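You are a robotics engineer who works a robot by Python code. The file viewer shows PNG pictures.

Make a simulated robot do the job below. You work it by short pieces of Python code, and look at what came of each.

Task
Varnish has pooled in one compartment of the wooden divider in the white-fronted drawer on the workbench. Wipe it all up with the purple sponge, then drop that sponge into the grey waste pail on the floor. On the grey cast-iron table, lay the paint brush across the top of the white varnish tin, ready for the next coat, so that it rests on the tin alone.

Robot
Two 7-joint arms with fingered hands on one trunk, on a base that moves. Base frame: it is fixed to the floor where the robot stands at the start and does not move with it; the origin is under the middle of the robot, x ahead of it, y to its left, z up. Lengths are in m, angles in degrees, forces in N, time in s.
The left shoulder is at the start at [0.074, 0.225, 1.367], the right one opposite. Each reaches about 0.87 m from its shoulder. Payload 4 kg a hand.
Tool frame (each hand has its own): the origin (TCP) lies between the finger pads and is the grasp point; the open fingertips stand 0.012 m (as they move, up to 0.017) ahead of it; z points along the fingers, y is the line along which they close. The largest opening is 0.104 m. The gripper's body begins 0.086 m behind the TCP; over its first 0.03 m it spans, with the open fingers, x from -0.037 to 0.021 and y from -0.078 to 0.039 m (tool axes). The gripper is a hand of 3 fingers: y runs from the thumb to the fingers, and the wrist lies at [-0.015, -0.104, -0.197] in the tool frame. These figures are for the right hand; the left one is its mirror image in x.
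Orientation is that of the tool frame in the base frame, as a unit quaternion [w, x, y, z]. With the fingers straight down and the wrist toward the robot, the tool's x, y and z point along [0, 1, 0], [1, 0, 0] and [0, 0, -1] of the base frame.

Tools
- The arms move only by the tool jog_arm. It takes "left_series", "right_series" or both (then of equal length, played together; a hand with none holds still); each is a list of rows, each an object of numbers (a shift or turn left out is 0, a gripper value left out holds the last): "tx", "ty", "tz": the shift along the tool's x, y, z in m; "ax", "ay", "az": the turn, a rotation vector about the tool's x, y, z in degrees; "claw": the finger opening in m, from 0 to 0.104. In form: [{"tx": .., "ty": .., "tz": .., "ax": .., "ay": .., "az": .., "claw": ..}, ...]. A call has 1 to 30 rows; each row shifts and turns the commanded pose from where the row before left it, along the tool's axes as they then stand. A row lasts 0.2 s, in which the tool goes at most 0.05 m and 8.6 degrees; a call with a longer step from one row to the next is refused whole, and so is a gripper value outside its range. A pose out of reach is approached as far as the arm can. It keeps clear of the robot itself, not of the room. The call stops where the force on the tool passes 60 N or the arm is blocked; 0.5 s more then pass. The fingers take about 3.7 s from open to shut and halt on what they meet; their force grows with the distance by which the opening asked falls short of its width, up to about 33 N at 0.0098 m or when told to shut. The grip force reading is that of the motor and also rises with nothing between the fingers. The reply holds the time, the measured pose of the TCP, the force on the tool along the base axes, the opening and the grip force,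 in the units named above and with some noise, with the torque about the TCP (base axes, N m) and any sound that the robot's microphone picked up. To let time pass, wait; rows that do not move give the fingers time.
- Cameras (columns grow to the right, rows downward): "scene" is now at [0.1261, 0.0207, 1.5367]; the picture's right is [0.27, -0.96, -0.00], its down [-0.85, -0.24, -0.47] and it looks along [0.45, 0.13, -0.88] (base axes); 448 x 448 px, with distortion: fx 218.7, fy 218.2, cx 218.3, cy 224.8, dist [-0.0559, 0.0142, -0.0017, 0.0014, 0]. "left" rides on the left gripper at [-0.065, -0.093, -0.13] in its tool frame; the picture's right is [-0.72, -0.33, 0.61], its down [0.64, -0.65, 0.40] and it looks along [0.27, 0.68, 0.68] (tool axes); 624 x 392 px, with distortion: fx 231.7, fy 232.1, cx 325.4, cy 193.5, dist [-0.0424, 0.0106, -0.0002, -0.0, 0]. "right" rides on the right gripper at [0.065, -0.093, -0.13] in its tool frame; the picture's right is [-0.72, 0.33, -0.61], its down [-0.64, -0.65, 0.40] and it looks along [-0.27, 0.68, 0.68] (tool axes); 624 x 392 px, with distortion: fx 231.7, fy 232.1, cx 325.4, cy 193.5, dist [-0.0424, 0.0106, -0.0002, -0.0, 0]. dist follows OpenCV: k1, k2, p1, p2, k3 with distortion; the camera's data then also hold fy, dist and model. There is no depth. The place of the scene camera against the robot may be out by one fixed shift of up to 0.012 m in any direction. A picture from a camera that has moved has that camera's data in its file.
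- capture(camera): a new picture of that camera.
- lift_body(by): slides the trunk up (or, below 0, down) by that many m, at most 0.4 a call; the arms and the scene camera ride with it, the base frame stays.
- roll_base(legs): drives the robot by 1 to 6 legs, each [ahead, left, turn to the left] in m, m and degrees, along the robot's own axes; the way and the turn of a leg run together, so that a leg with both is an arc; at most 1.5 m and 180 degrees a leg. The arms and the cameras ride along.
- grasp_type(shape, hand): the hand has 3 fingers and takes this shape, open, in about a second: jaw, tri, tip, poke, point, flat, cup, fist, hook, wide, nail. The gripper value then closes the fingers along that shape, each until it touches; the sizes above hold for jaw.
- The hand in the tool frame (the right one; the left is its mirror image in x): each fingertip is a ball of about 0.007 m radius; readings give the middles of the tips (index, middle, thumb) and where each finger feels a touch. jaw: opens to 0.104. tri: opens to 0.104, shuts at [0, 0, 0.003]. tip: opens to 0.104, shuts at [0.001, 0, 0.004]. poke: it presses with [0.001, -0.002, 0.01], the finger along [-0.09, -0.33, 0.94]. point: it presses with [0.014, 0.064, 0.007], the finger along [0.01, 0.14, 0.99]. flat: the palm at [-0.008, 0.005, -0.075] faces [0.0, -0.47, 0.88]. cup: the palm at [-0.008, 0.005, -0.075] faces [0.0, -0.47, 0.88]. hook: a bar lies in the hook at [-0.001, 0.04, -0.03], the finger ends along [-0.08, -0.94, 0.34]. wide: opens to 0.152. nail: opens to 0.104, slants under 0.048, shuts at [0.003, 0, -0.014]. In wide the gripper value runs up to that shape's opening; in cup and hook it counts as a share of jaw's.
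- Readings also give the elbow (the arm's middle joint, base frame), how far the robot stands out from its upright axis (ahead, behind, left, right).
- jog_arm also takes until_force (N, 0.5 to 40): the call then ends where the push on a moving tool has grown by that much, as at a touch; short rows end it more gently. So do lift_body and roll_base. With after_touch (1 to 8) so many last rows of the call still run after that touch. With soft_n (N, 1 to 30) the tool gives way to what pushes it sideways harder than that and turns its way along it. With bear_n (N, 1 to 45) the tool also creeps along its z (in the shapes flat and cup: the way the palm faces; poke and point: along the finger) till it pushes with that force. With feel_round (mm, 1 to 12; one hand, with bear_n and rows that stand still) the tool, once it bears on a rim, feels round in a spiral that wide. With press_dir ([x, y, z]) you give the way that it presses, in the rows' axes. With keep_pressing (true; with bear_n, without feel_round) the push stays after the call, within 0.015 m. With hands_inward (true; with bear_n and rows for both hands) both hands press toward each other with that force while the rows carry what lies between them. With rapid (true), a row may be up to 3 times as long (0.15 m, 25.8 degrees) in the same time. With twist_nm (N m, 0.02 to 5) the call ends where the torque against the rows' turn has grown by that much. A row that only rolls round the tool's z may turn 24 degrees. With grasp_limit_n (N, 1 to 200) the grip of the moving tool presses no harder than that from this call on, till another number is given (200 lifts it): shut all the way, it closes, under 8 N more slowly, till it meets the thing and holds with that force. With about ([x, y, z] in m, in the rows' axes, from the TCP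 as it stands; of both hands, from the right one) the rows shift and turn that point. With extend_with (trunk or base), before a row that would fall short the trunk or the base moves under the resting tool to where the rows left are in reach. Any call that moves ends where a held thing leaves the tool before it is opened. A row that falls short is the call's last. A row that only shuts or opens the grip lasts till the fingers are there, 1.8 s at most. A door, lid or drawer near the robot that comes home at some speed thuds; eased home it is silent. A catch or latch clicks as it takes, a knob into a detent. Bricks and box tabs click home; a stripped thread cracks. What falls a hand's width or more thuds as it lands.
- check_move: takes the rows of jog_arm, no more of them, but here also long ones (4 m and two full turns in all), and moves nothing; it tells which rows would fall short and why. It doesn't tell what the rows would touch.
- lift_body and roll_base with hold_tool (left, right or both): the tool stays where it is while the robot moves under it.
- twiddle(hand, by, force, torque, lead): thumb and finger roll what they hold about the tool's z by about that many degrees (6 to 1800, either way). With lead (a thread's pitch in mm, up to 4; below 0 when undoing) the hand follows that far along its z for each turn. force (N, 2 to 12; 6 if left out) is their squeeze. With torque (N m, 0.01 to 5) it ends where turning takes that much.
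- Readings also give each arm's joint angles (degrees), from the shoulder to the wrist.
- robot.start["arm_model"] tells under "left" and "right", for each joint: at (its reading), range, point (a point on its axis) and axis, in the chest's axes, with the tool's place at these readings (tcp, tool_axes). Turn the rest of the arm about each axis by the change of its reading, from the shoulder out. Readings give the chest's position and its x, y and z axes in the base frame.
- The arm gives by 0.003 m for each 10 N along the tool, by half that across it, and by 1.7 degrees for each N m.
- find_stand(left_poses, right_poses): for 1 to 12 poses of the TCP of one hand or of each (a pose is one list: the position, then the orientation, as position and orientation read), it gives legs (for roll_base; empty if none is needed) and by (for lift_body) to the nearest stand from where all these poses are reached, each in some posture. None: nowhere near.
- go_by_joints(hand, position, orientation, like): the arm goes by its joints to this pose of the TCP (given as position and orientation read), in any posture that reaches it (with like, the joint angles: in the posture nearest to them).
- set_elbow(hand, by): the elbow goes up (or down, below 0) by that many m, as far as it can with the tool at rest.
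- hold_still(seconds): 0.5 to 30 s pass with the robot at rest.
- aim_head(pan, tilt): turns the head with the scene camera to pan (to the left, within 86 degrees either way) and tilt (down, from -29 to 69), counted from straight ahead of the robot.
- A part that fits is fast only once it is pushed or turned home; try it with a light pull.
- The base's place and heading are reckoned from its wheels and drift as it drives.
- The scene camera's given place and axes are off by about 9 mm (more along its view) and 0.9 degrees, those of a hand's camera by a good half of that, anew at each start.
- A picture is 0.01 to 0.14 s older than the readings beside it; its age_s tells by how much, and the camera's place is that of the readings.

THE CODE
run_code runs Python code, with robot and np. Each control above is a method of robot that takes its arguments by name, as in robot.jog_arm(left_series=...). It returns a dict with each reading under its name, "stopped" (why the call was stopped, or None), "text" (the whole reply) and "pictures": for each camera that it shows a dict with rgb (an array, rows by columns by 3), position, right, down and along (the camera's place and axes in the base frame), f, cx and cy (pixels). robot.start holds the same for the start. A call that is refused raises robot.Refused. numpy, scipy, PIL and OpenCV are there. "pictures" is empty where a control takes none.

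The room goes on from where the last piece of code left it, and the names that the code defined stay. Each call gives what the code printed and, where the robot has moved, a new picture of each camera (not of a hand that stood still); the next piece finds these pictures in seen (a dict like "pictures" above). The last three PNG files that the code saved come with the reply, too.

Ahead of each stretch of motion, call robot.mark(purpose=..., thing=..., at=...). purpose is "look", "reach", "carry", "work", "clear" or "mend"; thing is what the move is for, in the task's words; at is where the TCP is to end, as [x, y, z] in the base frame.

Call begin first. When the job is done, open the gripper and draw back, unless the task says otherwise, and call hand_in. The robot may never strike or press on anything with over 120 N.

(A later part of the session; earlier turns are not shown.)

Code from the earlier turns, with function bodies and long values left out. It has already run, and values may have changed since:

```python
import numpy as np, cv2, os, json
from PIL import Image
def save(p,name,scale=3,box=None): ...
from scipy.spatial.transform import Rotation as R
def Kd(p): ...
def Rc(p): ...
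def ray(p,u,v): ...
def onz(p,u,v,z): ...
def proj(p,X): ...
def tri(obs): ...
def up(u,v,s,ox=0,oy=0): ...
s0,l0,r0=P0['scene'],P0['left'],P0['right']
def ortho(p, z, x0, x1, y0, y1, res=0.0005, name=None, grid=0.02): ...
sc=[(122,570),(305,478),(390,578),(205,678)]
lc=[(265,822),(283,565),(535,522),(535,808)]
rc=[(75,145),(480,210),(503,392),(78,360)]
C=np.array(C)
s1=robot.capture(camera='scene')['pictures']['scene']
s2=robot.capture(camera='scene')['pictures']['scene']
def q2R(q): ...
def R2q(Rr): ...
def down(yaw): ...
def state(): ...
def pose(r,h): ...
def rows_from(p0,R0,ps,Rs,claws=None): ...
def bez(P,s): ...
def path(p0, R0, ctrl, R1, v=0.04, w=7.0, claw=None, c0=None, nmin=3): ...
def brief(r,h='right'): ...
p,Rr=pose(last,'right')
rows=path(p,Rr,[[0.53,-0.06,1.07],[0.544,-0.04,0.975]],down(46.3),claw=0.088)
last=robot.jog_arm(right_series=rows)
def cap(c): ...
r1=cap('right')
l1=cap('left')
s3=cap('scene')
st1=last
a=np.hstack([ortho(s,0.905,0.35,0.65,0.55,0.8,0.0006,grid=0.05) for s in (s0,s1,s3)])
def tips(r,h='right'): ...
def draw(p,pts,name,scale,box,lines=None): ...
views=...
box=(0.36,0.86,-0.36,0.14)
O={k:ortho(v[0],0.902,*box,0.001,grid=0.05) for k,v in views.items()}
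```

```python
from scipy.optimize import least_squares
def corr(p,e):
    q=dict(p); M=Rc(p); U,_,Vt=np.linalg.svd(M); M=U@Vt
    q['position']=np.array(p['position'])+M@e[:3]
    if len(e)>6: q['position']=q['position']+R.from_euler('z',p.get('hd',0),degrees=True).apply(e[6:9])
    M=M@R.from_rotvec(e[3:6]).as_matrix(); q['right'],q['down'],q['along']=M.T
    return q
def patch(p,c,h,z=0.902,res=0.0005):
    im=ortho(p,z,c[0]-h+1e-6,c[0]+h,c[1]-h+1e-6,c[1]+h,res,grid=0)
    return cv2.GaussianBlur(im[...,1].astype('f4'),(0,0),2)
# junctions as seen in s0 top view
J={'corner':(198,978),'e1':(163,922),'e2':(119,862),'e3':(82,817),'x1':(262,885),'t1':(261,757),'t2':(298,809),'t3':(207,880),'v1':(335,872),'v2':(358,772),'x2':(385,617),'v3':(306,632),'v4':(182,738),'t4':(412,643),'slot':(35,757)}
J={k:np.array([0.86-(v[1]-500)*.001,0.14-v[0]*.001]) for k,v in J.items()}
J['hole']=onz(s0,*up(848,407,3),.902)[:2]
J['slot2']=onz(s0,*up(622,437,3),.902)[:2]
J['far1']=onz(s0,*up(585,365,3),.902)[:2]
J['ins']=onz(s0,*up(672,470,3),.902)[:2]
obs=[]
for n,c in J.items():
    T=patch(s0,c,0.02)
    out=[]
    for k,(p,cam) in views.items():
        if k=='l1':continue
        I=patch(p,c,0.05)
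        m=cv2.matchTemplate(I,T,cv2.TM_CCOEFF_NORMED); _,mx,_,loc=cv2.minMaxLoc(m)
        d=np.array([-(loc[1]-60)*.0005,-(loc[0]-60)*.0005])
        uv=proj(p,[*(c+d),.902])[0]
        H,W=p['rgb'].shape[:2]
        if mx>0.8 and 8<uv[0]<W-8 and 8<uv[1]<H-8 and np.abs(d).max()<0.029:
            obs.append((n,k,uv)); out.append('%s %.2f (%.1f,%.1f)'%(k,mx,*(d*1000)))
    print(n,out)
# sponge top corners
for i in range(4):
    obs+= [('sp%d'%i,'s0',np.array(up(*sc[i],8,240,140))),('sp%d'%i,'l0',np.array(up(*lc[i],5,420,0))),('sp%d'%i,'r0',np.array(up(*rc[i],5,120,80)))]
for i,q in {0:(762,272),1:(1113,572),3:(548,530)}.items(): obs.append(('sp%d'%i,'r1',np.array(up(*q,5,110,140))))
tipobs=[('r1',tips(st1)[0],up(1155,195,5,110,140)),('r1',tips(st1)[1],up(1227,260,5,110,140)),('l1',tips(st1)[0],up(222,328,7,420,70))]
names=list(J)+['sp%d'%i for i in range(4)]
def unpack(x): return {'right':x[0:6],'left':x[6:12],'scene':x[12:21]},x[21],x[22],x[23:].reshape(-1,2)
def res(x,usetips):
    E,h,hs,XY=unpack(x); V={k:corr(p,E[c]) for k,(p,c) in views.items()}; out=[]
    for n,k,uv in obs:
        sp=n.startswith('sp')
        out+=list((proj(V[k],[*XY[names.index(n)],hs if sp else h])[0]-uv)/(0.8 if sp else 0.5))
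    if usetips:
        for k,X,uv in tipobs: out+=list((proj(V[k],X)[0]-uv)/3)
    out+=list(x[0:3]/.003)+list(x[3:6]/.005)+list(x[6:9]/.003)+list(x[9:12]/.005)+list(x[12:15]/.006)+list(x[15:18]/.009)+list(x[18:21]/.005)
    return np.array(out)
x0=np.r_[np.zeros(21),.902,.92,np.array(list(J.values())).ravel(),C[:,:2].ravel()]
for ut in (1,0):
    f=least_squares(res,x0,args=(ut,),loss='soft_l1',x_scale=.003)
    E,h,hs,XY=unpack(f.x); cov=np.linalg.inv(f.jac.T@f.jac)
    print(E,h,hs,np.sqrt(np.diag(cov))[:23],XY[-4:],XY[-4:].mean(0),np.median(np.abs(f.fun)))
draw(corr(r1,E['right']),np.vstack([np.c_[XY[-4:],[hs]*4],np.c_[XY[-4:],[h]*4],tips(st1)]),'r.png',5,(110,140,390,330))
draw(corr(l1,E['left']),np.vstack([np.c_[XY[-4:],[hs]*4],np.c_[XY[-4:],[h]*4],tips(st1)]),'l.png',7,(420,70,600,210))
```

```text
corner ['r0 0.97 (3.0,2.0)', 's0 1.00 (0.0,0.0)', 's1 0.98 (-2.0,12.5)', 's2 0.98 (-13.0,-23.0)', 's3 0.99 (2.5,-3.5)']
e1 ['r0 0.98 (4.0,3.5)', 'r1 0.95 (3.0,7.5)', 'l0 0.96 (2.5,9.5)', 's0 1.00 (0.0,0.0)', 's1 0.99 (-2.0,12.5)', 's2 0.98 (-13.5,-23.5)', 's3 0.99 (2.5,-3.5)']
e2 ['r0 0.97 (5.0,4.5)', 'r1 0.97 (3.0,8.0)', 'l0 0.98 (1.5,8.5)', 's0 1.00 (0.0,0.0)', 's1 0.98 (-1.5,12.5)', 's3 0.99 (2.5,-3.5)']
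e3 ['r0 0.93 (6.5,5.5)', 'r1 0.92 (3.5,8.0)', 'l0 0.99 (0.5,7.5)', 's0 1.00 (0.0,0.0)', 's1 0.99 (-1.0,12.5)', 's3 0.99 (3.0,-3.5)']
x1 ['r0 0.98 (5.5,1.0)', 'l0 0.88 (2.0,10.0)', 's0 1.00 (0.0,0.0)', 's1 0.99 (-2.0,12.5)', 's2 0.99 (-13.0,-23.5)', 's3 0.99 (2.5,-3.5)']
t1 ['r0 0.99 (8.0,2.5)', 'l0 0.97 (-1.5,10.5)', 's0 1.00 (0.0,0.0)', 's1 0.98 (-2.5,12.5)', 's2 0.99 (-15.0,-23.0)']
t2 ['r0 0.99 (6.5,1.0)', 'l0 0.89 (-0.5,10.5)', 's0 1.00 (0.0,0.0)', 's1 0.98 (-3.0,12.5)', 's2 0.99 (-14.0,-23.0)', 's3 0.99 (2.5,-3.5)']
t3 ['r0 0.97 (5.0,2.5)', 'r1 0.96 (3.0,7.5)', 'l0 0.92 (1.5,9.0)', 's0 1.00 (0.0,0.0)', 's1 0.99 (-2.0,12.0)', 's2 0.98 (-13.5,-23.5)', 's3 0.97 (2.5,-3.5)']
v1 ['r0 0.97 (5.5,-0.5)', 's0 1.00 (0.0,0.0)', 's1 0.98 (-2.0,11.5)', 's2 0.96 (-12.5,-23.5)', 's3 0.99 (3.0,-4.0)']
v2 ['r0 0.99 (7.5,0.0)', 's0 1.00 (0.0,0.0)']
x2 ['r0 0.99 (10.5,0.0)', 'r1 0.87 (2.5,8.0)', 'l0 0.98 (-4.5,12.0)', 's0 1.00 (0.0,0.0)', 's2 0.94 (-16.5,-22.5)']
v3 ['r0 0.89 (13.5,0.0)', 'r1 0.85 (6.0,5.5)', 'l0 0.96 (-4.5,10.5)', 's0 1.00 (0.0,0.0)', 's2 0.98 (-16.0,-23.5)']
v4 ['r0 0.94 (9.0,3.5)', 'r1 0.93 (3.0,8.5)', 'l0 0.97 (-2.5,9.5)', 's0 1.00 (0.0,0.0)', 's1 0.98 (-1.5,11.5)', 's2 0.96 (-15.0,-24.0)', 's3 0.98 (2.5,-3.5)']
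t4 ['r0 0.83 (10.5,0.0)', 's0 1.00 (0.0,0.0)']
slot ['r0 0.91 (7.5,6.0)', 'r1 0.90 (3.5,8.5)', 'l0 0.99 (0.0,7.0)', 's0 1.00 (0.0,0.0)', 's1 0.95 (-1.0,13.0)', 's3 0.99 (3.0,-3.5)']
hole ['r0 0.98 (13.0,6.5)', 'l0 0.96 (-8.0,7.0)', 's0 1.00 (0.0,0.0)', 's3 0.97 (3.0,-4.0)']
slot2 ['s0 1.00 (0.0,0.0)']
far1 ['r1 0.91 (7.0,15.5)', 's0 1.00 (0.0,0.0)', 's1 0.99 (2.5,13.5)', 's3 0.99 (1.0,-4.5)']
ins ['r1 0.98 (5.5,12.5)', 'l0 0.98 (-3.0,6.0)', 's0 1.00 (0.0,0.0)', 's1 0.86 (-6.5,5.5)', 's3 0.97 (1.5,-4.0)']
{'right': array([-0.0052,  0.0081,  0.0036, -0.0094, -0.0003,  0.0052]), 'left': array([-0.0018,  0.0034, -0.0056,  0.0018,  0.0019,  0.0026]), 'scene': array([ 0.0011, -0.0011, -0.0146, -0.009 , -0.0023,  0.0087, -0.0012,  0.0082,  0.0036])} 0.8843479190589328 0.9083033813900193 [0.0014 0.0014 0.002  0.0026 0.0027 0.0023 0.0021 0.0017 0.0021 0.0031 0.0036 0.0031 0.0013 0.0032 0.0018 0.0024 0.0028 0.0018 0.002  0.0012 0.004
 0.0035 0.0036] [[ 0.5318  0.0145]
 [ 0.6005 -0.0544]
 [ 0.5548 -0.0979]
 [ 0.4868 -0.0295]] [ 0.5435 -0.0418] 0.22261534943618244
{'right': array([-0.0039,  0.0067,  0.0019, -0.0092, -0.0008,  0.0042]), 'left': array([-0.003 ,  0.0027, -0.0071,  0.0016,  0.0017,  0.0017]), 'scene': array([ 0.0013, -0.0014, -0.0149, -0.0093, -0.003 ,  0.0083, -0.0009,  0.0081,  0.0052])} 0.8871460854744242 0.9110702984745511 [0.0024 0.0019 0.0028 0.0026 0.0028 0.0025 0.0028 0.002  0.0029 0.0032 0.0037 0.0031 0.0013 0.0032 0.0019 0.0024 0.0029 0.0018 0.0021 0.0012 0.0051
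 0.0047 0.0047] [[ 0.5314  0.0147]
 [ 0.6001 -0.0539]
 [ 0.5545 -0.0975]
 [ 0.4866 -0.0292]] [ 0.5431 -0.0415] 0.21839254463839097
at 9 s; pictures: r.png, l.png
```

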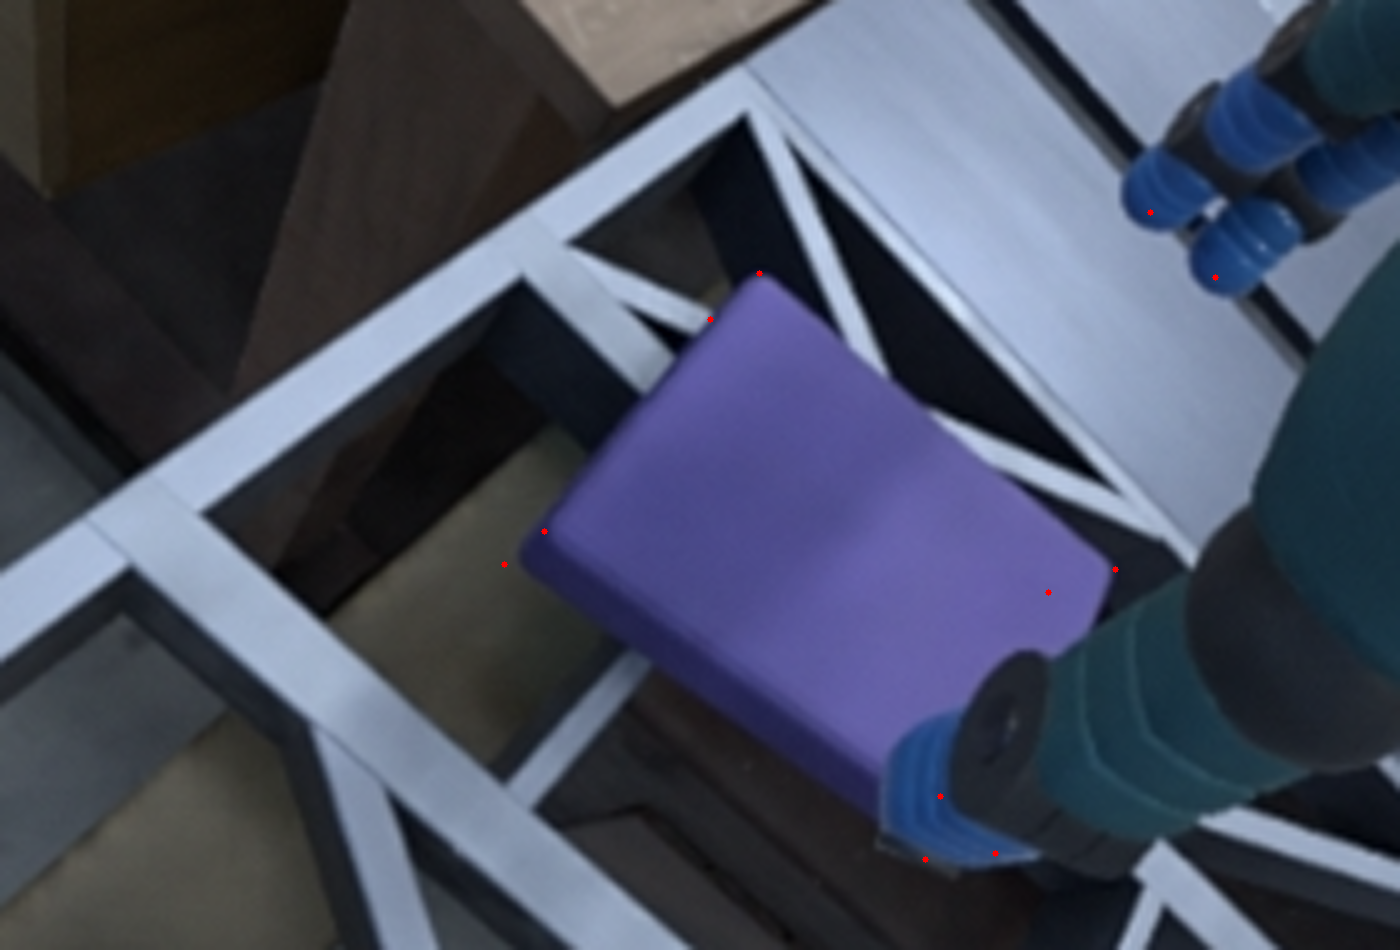

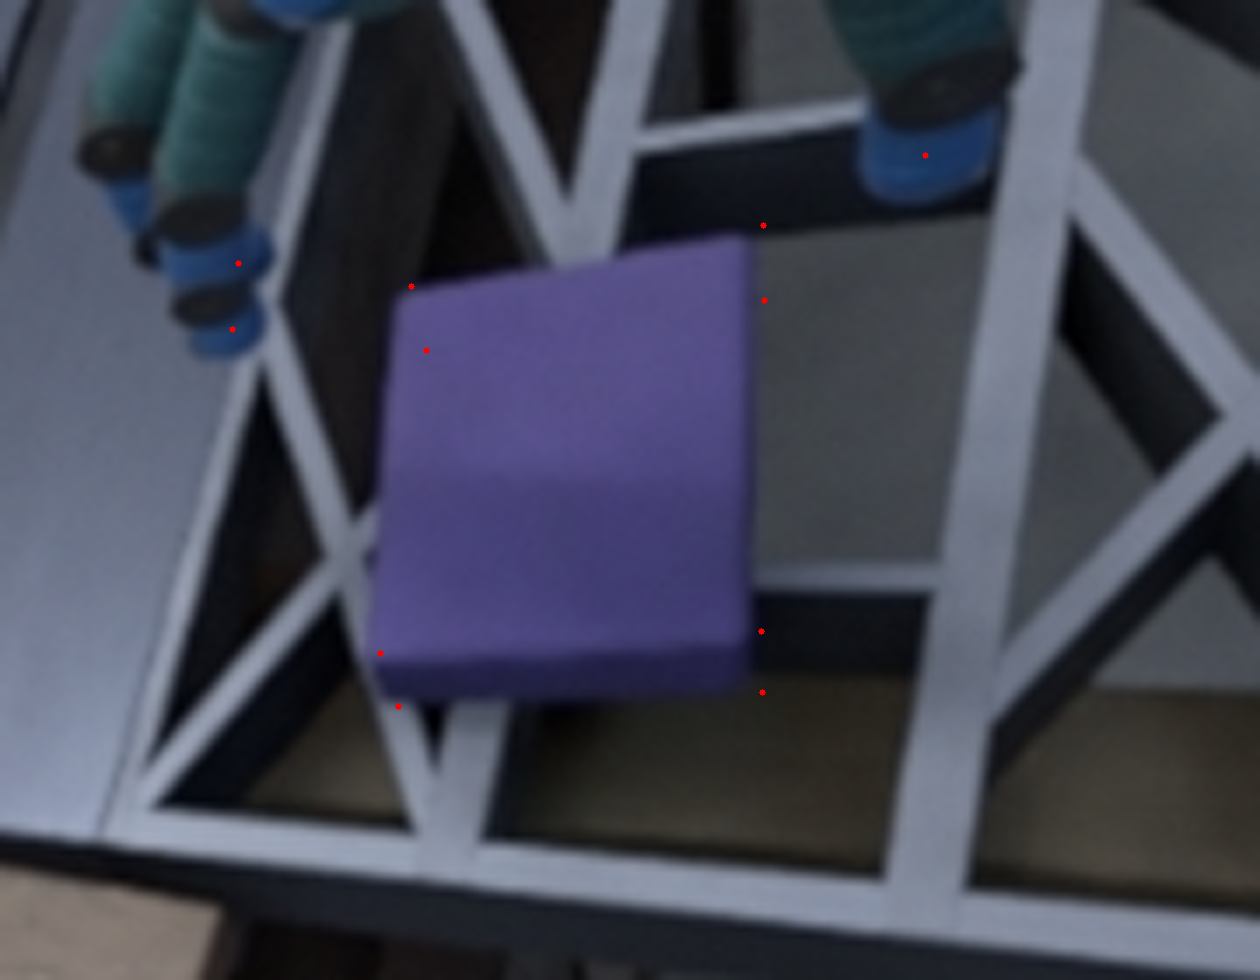

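```python
p,Rr=pose(last,'right')
robot.mark(purpose='reach',thing='purple sponge',at=[0.5435,-0.0415,0.904])
last=robot.jog_arm(right_series=path(p,Rr,[[0.5435,-0.0415,0.922]],down(45),v=0.025,claw=0.08)+[{}]); brief(last)
r2=cap('right'); l2=cap('left'); s4=cap('scene'); st2=last
views['r2']=(r2,'right');views['l2']=(l2,'left')
def match(keys,hh):
    o=[];V={k:corr(p,E[c]) for k,(p,c) in views.items()}
    for n,c in zip(names,XY):
        if n.startswith('sp'):continue
        T=patch(V['s0'],c,0.02,hh);out=[]
        for k in keys:
            p=V[k];I=patch(p,c,0.026,hh)
            m=cv2.matchTemplate(I,T,cv2.TM_CCOEFF_NORMED); _,mx,_,loc=cv2.minMaxLoc(m)
            d=np.array([-(loc[1]-12)*.0005,-(loc[0]-12)*.0005]);uv=proj(p,[*(c+d),hh])[0];H,W=p['rgb'].shape[:2]
            if mx>0.88 and 8<uv[0]<W-8 and 8<uv[1]<H-8 and np.abs(d).max()<0.0055:
                o.append((n,k,uv)); out.append('%s %.2f (%.1f,%.1f)'%(k,mx,*(d*1000)))
        print(n,out)
    return o
obs+=match(['r2','l2','l1'],h)
draw(corr(r2,E['right']),np.vstack([np.c_[XY[-4:],[hs]*4],np.c_[XY[-4:],[h]*4],tips(st2)]),'r.png',4,(110,110,420,392))
draw(corr(l2,E['left']),np.vstack([np.c_[XY[-4:],[hs]*4],np.c_[XY[-4:],[h]*4],tips(st2)]),'l.png',7,(420,70,600,210))
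for ut in (0,1):
    f=least_squares(res,f.x,args=(ut,),loss='soft_l1',x_scale=.003)
    E,h,hs,XY=unpack(f.x); cov=np.linalg.inv(f.jac.T@f.jac)
    print(E,h,hs,np.sqrt(np.diag(cov))[:23],XY[-4:],XY[-4:].mean(0),np.median(np.abs(f.fun)))
```

```text
stopped None
t 9.9
right_position [0.544, -0.0397, 0.9201]
right_orientation [0.003, 0.38, 0.925, 0.0]
right_wrist_force [-0.4, -0.4, 0.1]
right_wrist_torque [0.0, -0.01, 0.03]
right_opening 0.0789
right_gripper_force 0.0
right_fingertips [[0.0064, 0.0468, 0.0038], [-0.0117, 0.0474, 0.004], [0.0008, -0.0477, 0.0029]]
right_joint angles [19.2, 16.5, -28.0, 93.4, 31.2, -64.9, -12.1]
right_elbow [0.2088, -0.2955, 1.0843]
robot x, y, heading [-0.0034, 0.0007, 0.2]
chest position [0.002, 0.0006, 1.3671]
** right joints allow a turn about the tool's z of [60.0, -130.0]
corner []
e1 ['r2 0.96 (0.5,-1.0)', 'l2 0.96 (1.0,2.5)', 'l1 0.96 (1.0,2.5)']
e2 ['r2 0.97 (-0.5,-2.0)', 'l2 0.98 (1.0,2.0)', 'l1 0.98 (1.0,2.0)']
e3 ['r2 0.90 (-0.5,-2.5)', 'l2 0.99 (0.5,1.5)', 'l1 0.99 (0.5,1.5)']
x1 []
t1 ['r2 0.95 (-1.5,0.0)', 'l1 0.97 (0.5,2.5)']
t2 []
t3 ['r2 0.95 (0.0,-0.5)']
v1 []
v2 []
x2 ['l2 0.98 (1.0,2.5)']
v3 ['l2 0.96 (0.5,1.5)']
v4 ['l1 0.90 (-3.5,4.0)']
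t4 []
slot ['r2 0.88 (-1.5,-2.5)', 'l2 0.99 (0.5,1.5)', 'l1 0.99 (0.5,1.5)']
hole ['l2 0.96 (2.0,1.0)', 'l1 0.96 (2.0,1.0)']
slot2 []
far1 []
ins ['r2 0.97 (-4.0,-2.5)', 'l2 0.98 (0.0,1.0)', 'l1 0.98 (1.0,2.0)']
{'right': array([-0.0028,  0.0065,  0.0028, -0.0101, -0.0009,  0.0047]), 'left': array([-0.0032,  0.0029, -0.0064,  0.0028,  0.0009,  0.0006]), 'scene': array([ 0.0012, -0.0016, -0.0141, -0.0091, -0.0027,  0.0085, -0.0029,  0.0087,  0.0095])} 0.8843498285161236 0.9098194414663835 [0.0025 0.0019 0.0029 0.0025 0.0023 0.0023 0.0028 0.002  0.003  0.0031 0.0035 0.0028 0.0013 0.0033 0.0019 0.0024 0.0029 0.0018 0.0016 0.0012 0.0053
 0.0043 0.0044] [[ 0.5334  0.0148]
 [ 0.6024 -0.0542]
 [ 0.5564 -0.0982]
 [ 0.4883 -0.0291]] [ 0.5451 -0.0417] 0.28214114461346185
{'right': array([-0.0048,  0.0081,  0.005 , -0.0104, -0.0003,  0.0054]), 'left': array([-0.0013,  0.0038, -0.0043,  0.0029,  0.0012,  0.0014]), 'scene': array([ 0.0011, -0.0014, -0.0139, -0.0089, -0.002 ,  0.0088, -0.0031,  0.0087,  0.0066])} 0.8810287156968112 0.9065409094885943 [0.0013 0.0012 0.0018 0.0024 0.0022 0.0022 0.0019 0.0016 0.002  0.0031 0.0034 0.0028 0.0013 0.0033 0.0019 0.0024 0.0028 0.0018 0.0016 0.0012 0.004
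 0.0027 0.0029] [[ 0.5334  0.0145]
 [ 0.6024 -0.0546]
 [ 0.5564 -0.0985]
 [ 0.4884 -0.0294]] [ 0.5452 -0.042 ] 0.2829819717221653
at 10 s; pictures: scene, right, r.png, l.png
```

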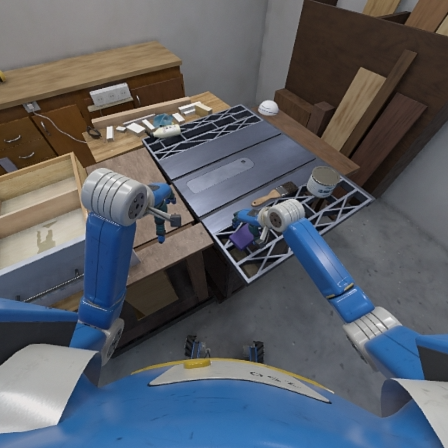

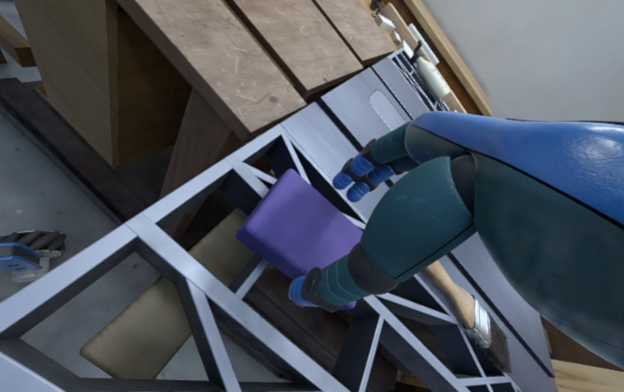

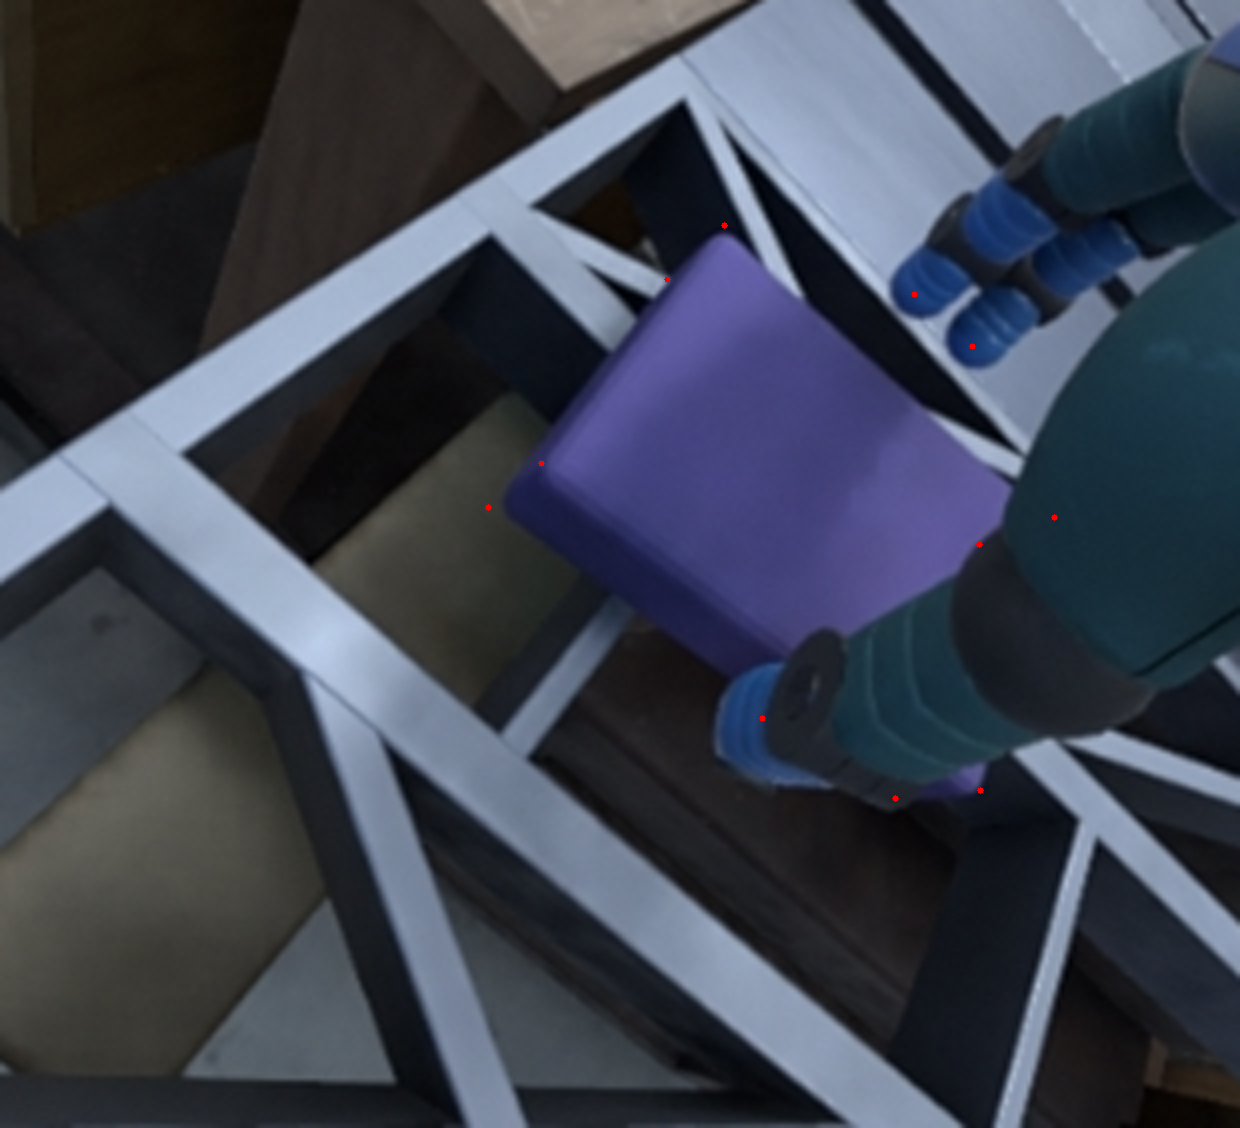

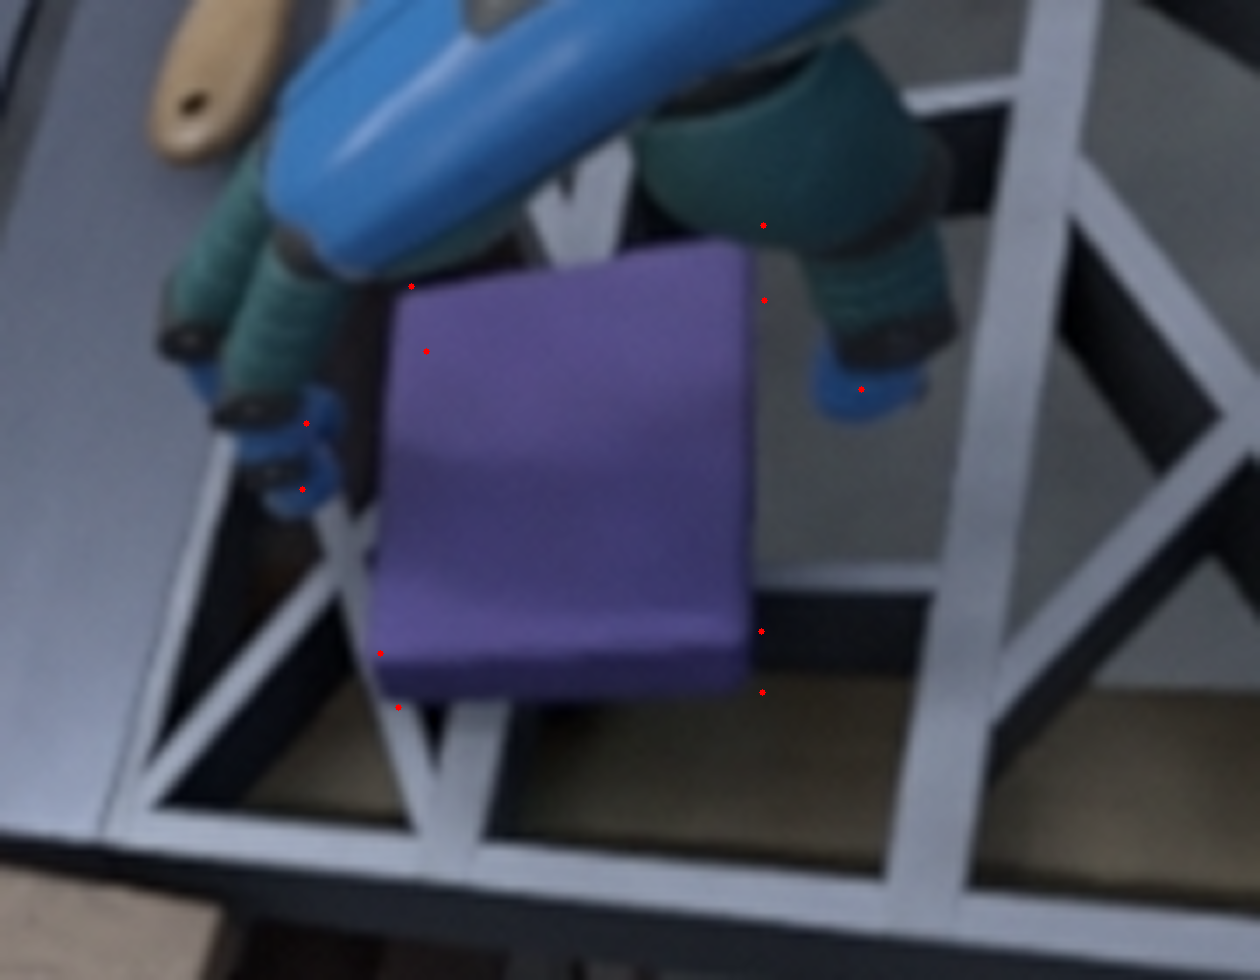

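```python
p,Rr=pose(last,'right')
rows=path(p,Rr,[[0.5435,-0.0412,0.902]],down(45),v=0.01)+[{'claw':0.045},{},{}]
last=robot.jog_arm(right_series=rows,grasp_limit_n=20); brief(last)
r3=cap('right'); l3=cap('left'); st3=last
SP=np.vstack([np.c_[XY[-4:],[hs]*4],np.c_[XY[-4:],[h]*4]])
draw(corr(r3,E['right']),np.vstack([SP,tips(last)]),'r.png',4,(110,110,420,392))
draw(corr(l3,E['left']),np.vstack([SP,tips(last)]),'l.png',7,(420,70,600,210))
```

```text
stopped None
t 13.2
right_position [0.5436, -0.041, 0.9039]
right_orientation [0.0, 0.384, 0.923, 0.004]
right_wrist_force [1.1, -0.2, 2.7]
right_wrist_torque [0.01, -0.02, 0.03]
right_opening 0.0356
right_gripper_force 1.1
right_fingertips [[0.0058, 0.0231, 0.0037], [-0.0111, 0.0239, 0.004], [0.0007, -0.0276, 0.003]]
right_joint angles [18.6, 16.2, -28.2, 91.0, 31.3, -62.1, -13.0]
right_elbow [0.2023, -0.2924, 1.0811]
robot x, y, heading [-0.0034, 0.0007, 0.2]
chest position [0.0016, -0.0001, 1.3652]
** left_mean force [0.07, 0.03, -0.1]
** right_mean force [0.09, 0.02, 1.89]
** right joints allow a turn about the tool's z of [60.0, -110.0]
at 13 s; pictures: scene, right, r.png, l.png
```

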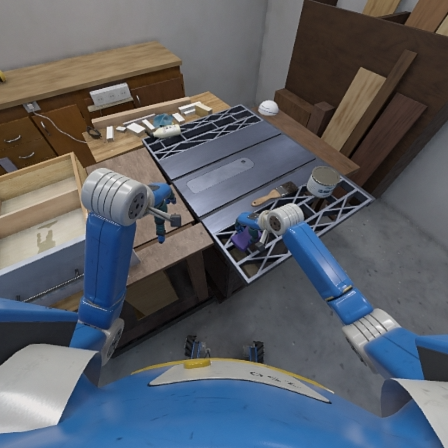

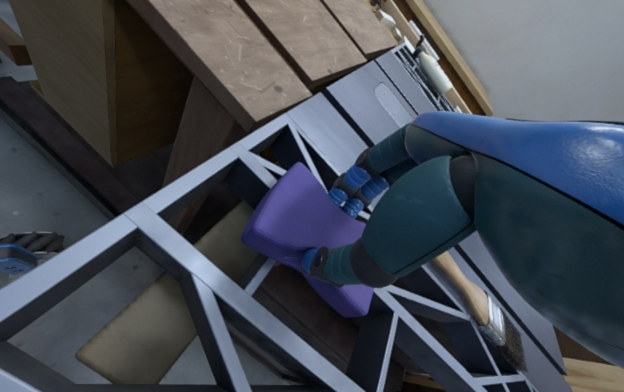

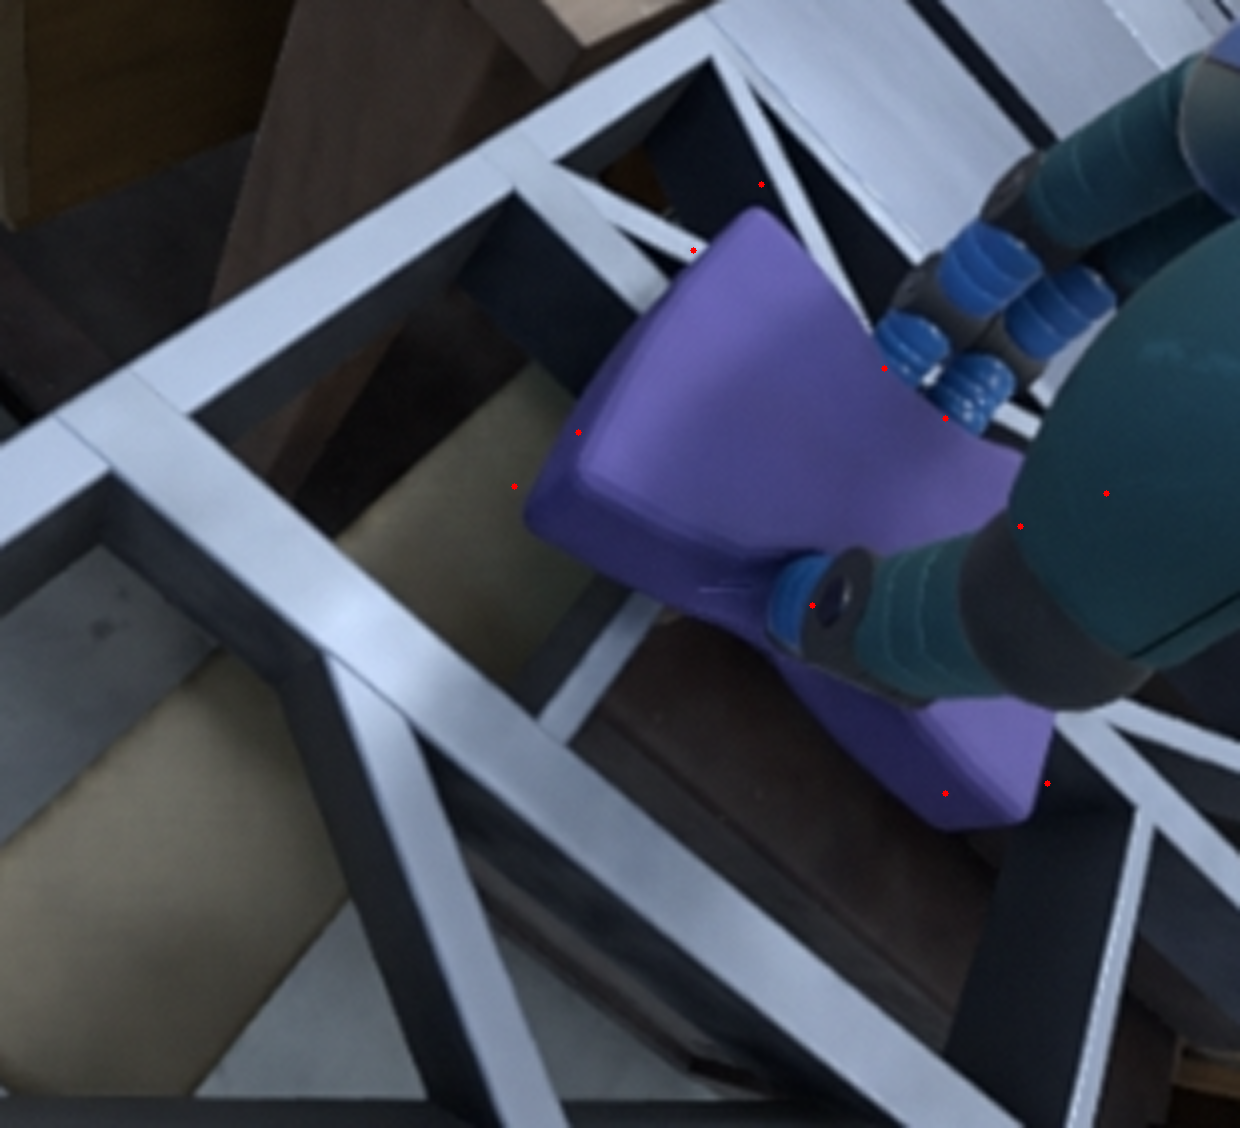

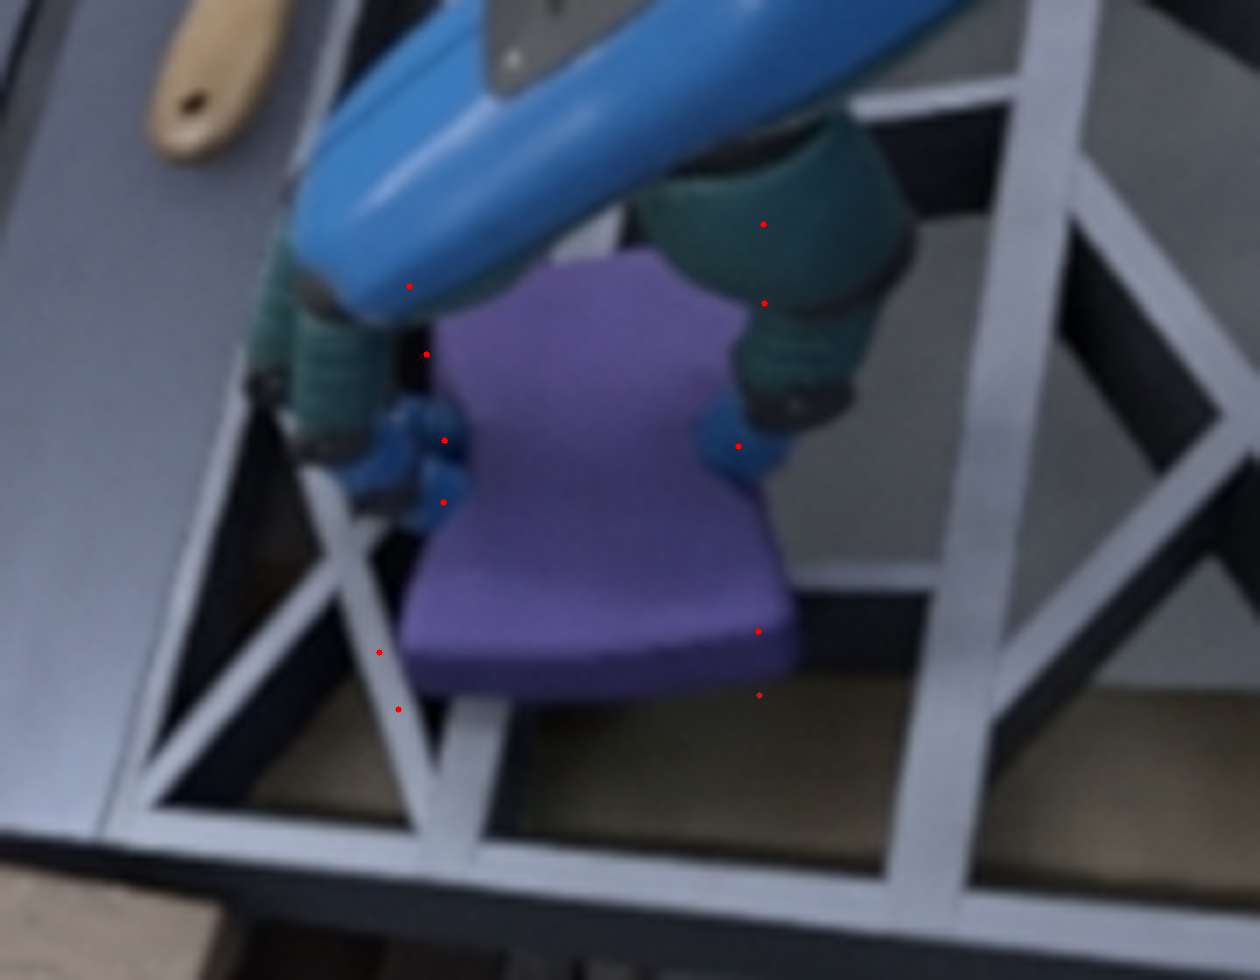

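```python
print(last['text'])
robot.mark(purpose='carry',thing='purple sponge',at=[0.5435,-0.041,1.055])
last=robot.lift_body(by=0.15); brief(last)
r4=cap('right'); l4=cap('left'); s5=cap('scene'); st4=last
save(r4,'r.png',2);save(l4,'l.png',2);save(s5,'s.png',3)
```

```text
t: 13.2
left_position: [0.4401, 0.1738, 1.1239]
left_orientation: [-0.001, 0.707, 0.707, 0.0]
left_wrist_force: [-0.3, 0.5, -0.5]
left_mean force: [0.07, 0.03, -0.1]
left_wrist_torque: [-0.01, 0.02, 0.0]
left_opening: 0.1036
left_gripper_force: 0.1
left_shape: jaw
left_fingertips: [[-0.0059, 0.0582, 0.0027], [0.0108, 0.0585, 0.0043], [0.0003, -0.0587, 0.0022]]
left_joint angles: [11.6, 12.5, -9.3, 141.8, 5.8, -114.3, 19.1]
left_elbow: [0.1684, 0.2836, 1.0645]
right_position: [0.5436, -0.041, 0.9039]
right_orientation: [0.0, 0.384, 0.923, 0.004]
right_wrist_force: [1.1, -0.2, 2.7]
right_mean force: [0.09, 0.02, 1.89]
right_wrist_torque: [0.01, -0.02, 0.03]
right_opening: 0.0356
right_gripper_force: 1.1
right_shape: jaw
right_fingertips: [[0.0058, 0.0231, 0.0037], [-0.0111, 0.0239, 0.004], [0.0007, -0.0276, 0.003]]
right_joint angles: [18.6, 16.2, -28.2, 91.0, 31.3, -62.1, -13.0]
right_elbow: [0.2023, -0.2924, 1.0811]
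right joints allow a turn about the tool's z of: [60.0, -110.0]
trunk travel left (down, up): [-0.782, 0.158]
robot x, y, heading: [-0.0034, 0.0007, 0.2]
stands out: [0.601, 0.327, 0.348, 0.367]
chest position: [0.0016, -0.0001, 1.3652]
chest axes: [[1.0, 0.0, -0.0018], [0.0, 1.0, -0.0003], [0.0018, 0.0003, 1.0]]
head pan, tilt: [5.0, 54.9]
stopped None
t 15.6
right_position [0.5433, -0.0409, 1.0532]
right_orientation [0.0, 0.384, 0.923, 0.004]
right_wrist_force [-0.6, -0.3, -0.4]
right_wrist_torque [-0.01, 0.04, -0.01]
right_opening 0.0363
right_gripper_force 0.7
right_fingertips [[0.0057, 0.0242, 0.0034], [-0.0111, 0.0239, 0.004], [0.0005, -0.0311, 0.0033]]
right_joint angles [18.1, 15.5, -27.6, 91.0, 30.9, -62.4, -13.7]
right_elbow [0.2016, -0.2888, 1.2289]
robot x, y, heading [-0.0034, 0.0007, 0.2]
chest position [0.0041, 0.0002, 1.5152]
at 16 s; pictures: scene, right, left, r.png, l.png, s.png
```

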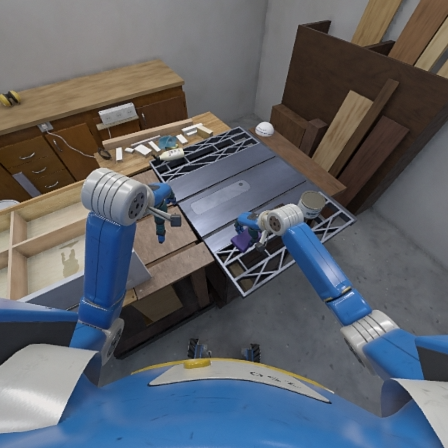

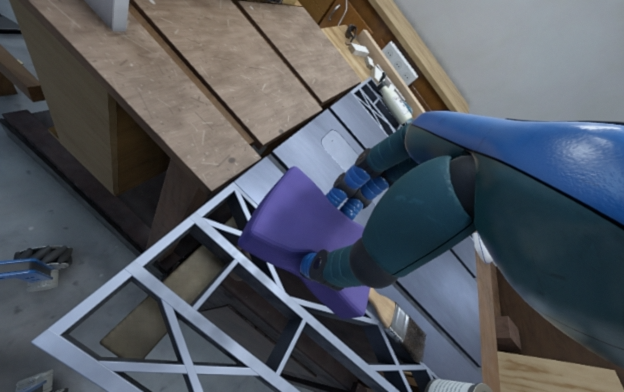

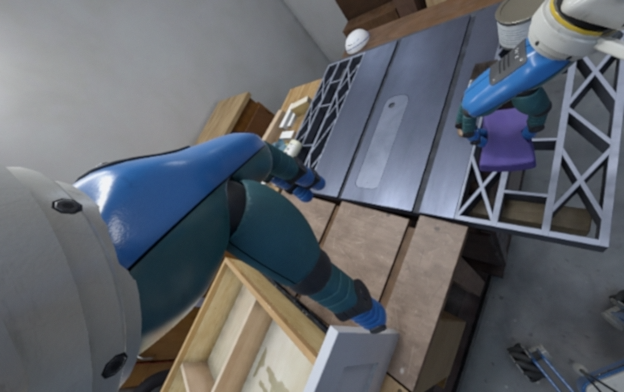

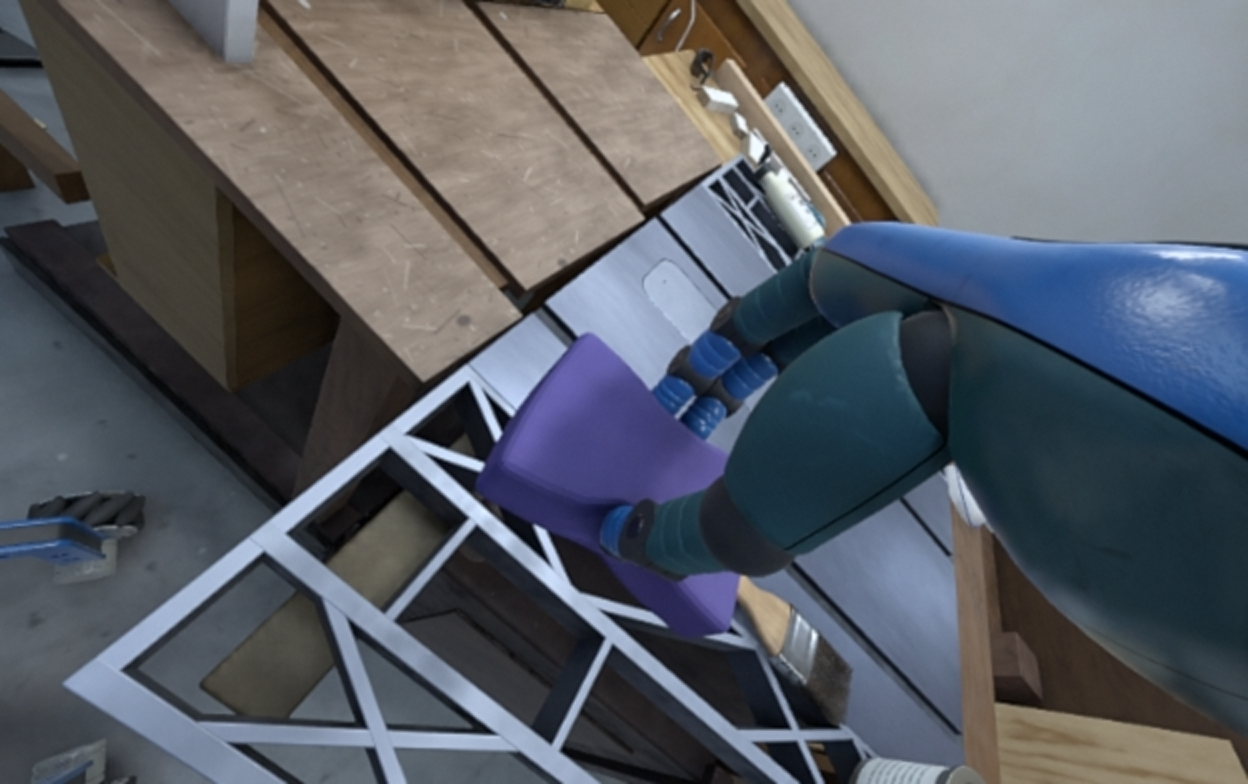

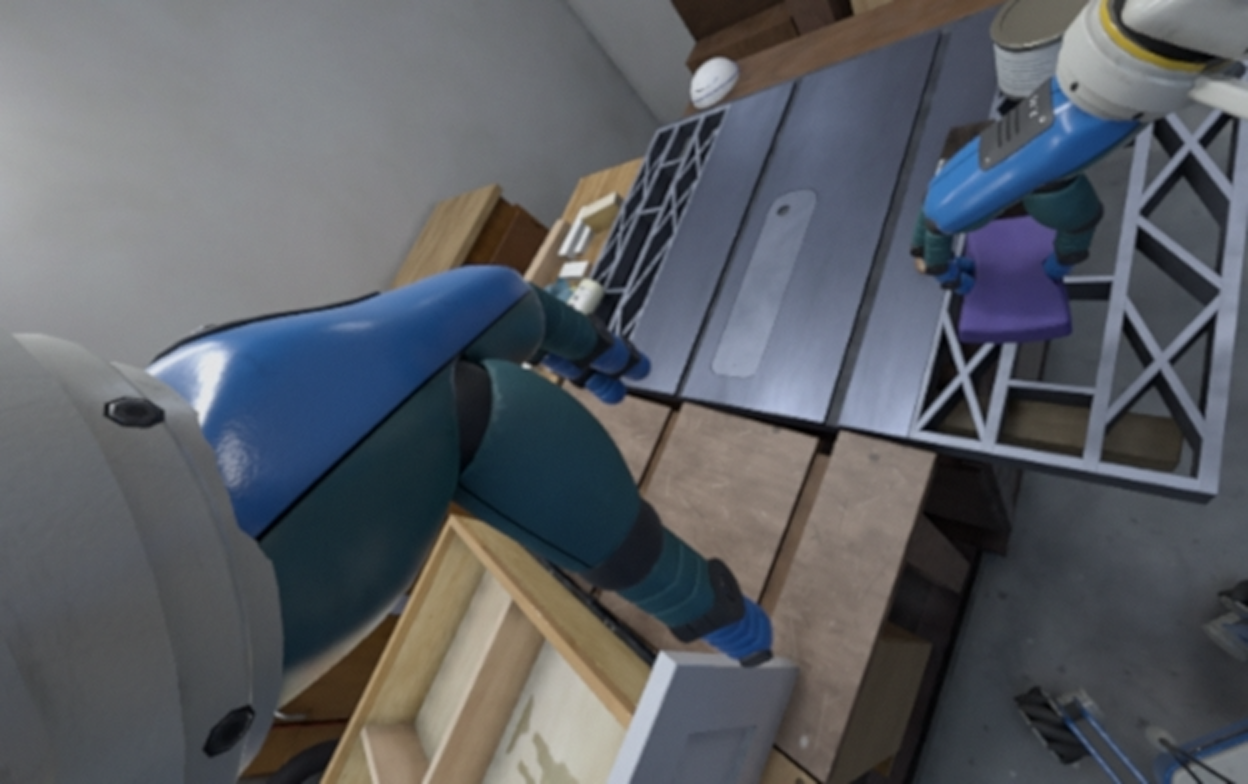

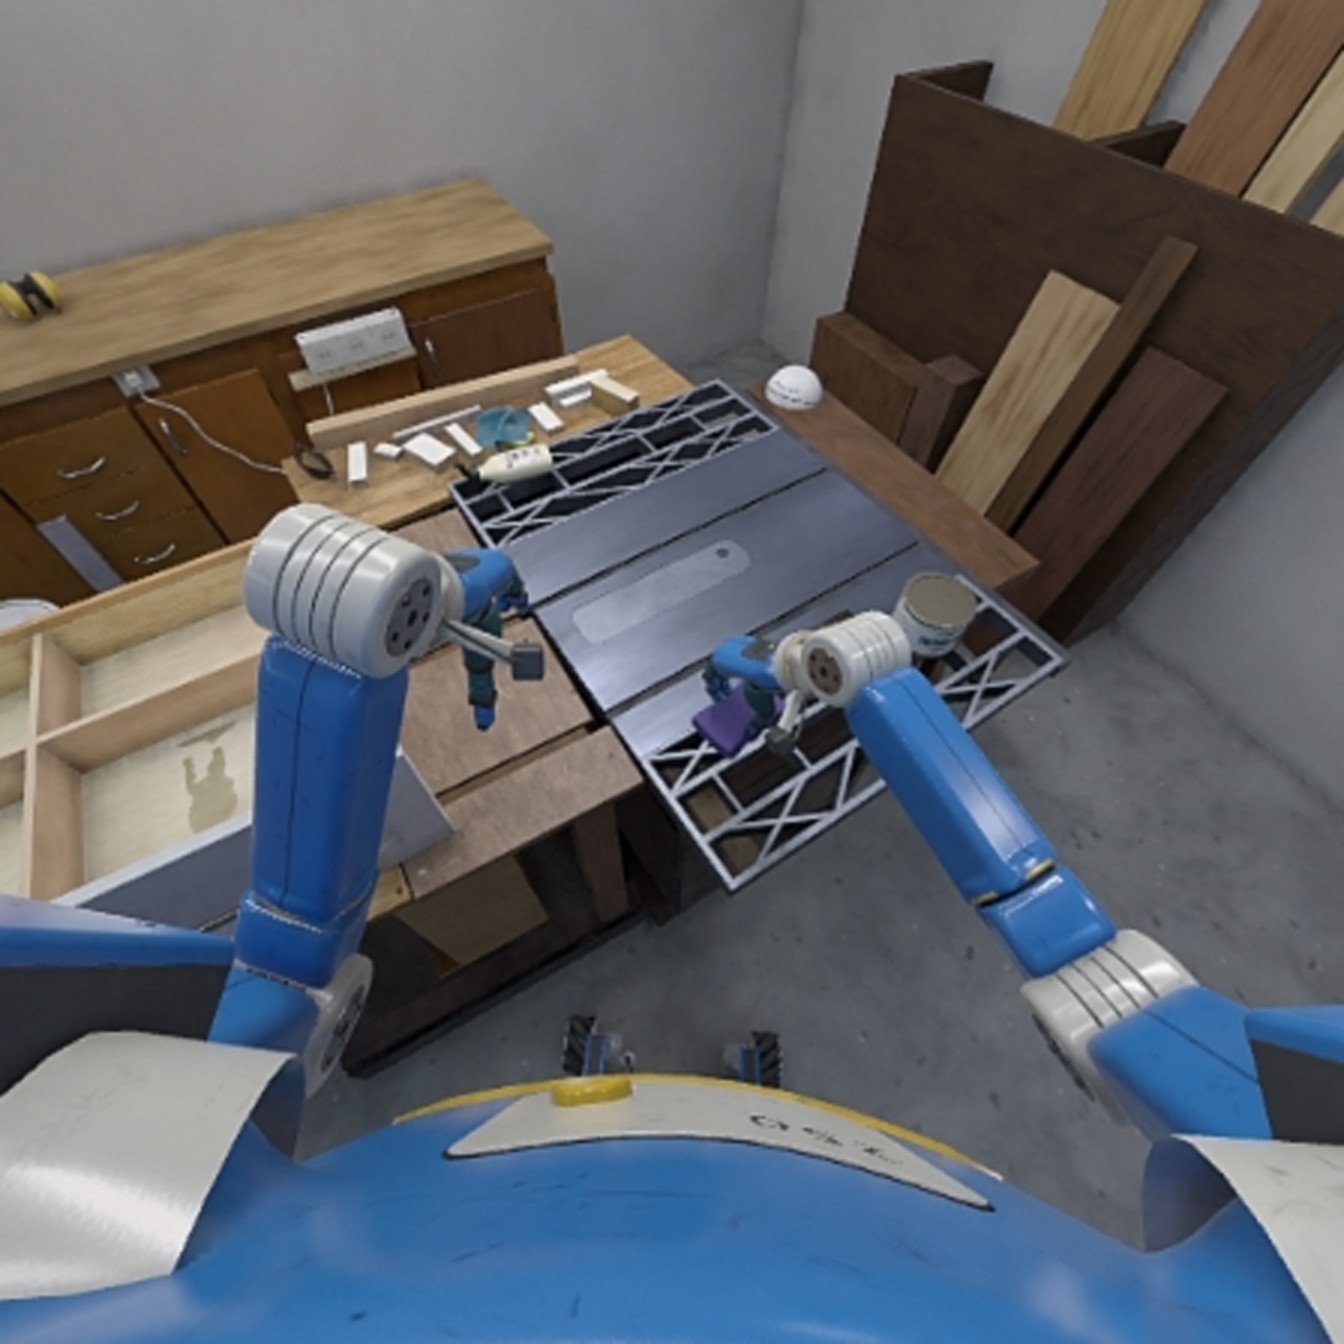

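```python
cs=lambda p:corr(p,E['scene']); cl=lambda p:corr(p,E['left']); cr=lambda p:corr(p,E['right'])
save(s5,'s.png',7,(0,160,170,330))
save(l4,'l.png',5,(140,240,420,392))
a=ortho(cs(s5),0.9,0.2,0.8,0.25,0.95,0.0006,'a.png',grid=0.05)
print('rim',[onz(cs(s5),*up(30,600,3),z) for z in (0.25,0.35)])
print('front bottom',tri([(cs(s0),*up(1318,1012,8,0,95)),(cl(l0),*up(1268,432,5,110,250)),(cs(s5),*up(455,833,3)),(cr(r4),*up(224,62,2))]))
print('front top',tri([(cl(l0),*up(735,418,5,110,250)),(cl(l4),*up(671,667,2))]))
```

```text
rim [array([1.2604, 2.0747, 0.25  ]), array([1.1832, 1.9341, 0.35  ])]
front bottom (array([0.4268, 0.3174, 0.8703]), [0.0018, 0.003, 0.0007, 0.0005])
front top (array([0.4417, 0.3363, 1.0644]), [0.0001, 0.0001])
at 16 s; pictures: s.png, l.png, a.png
```

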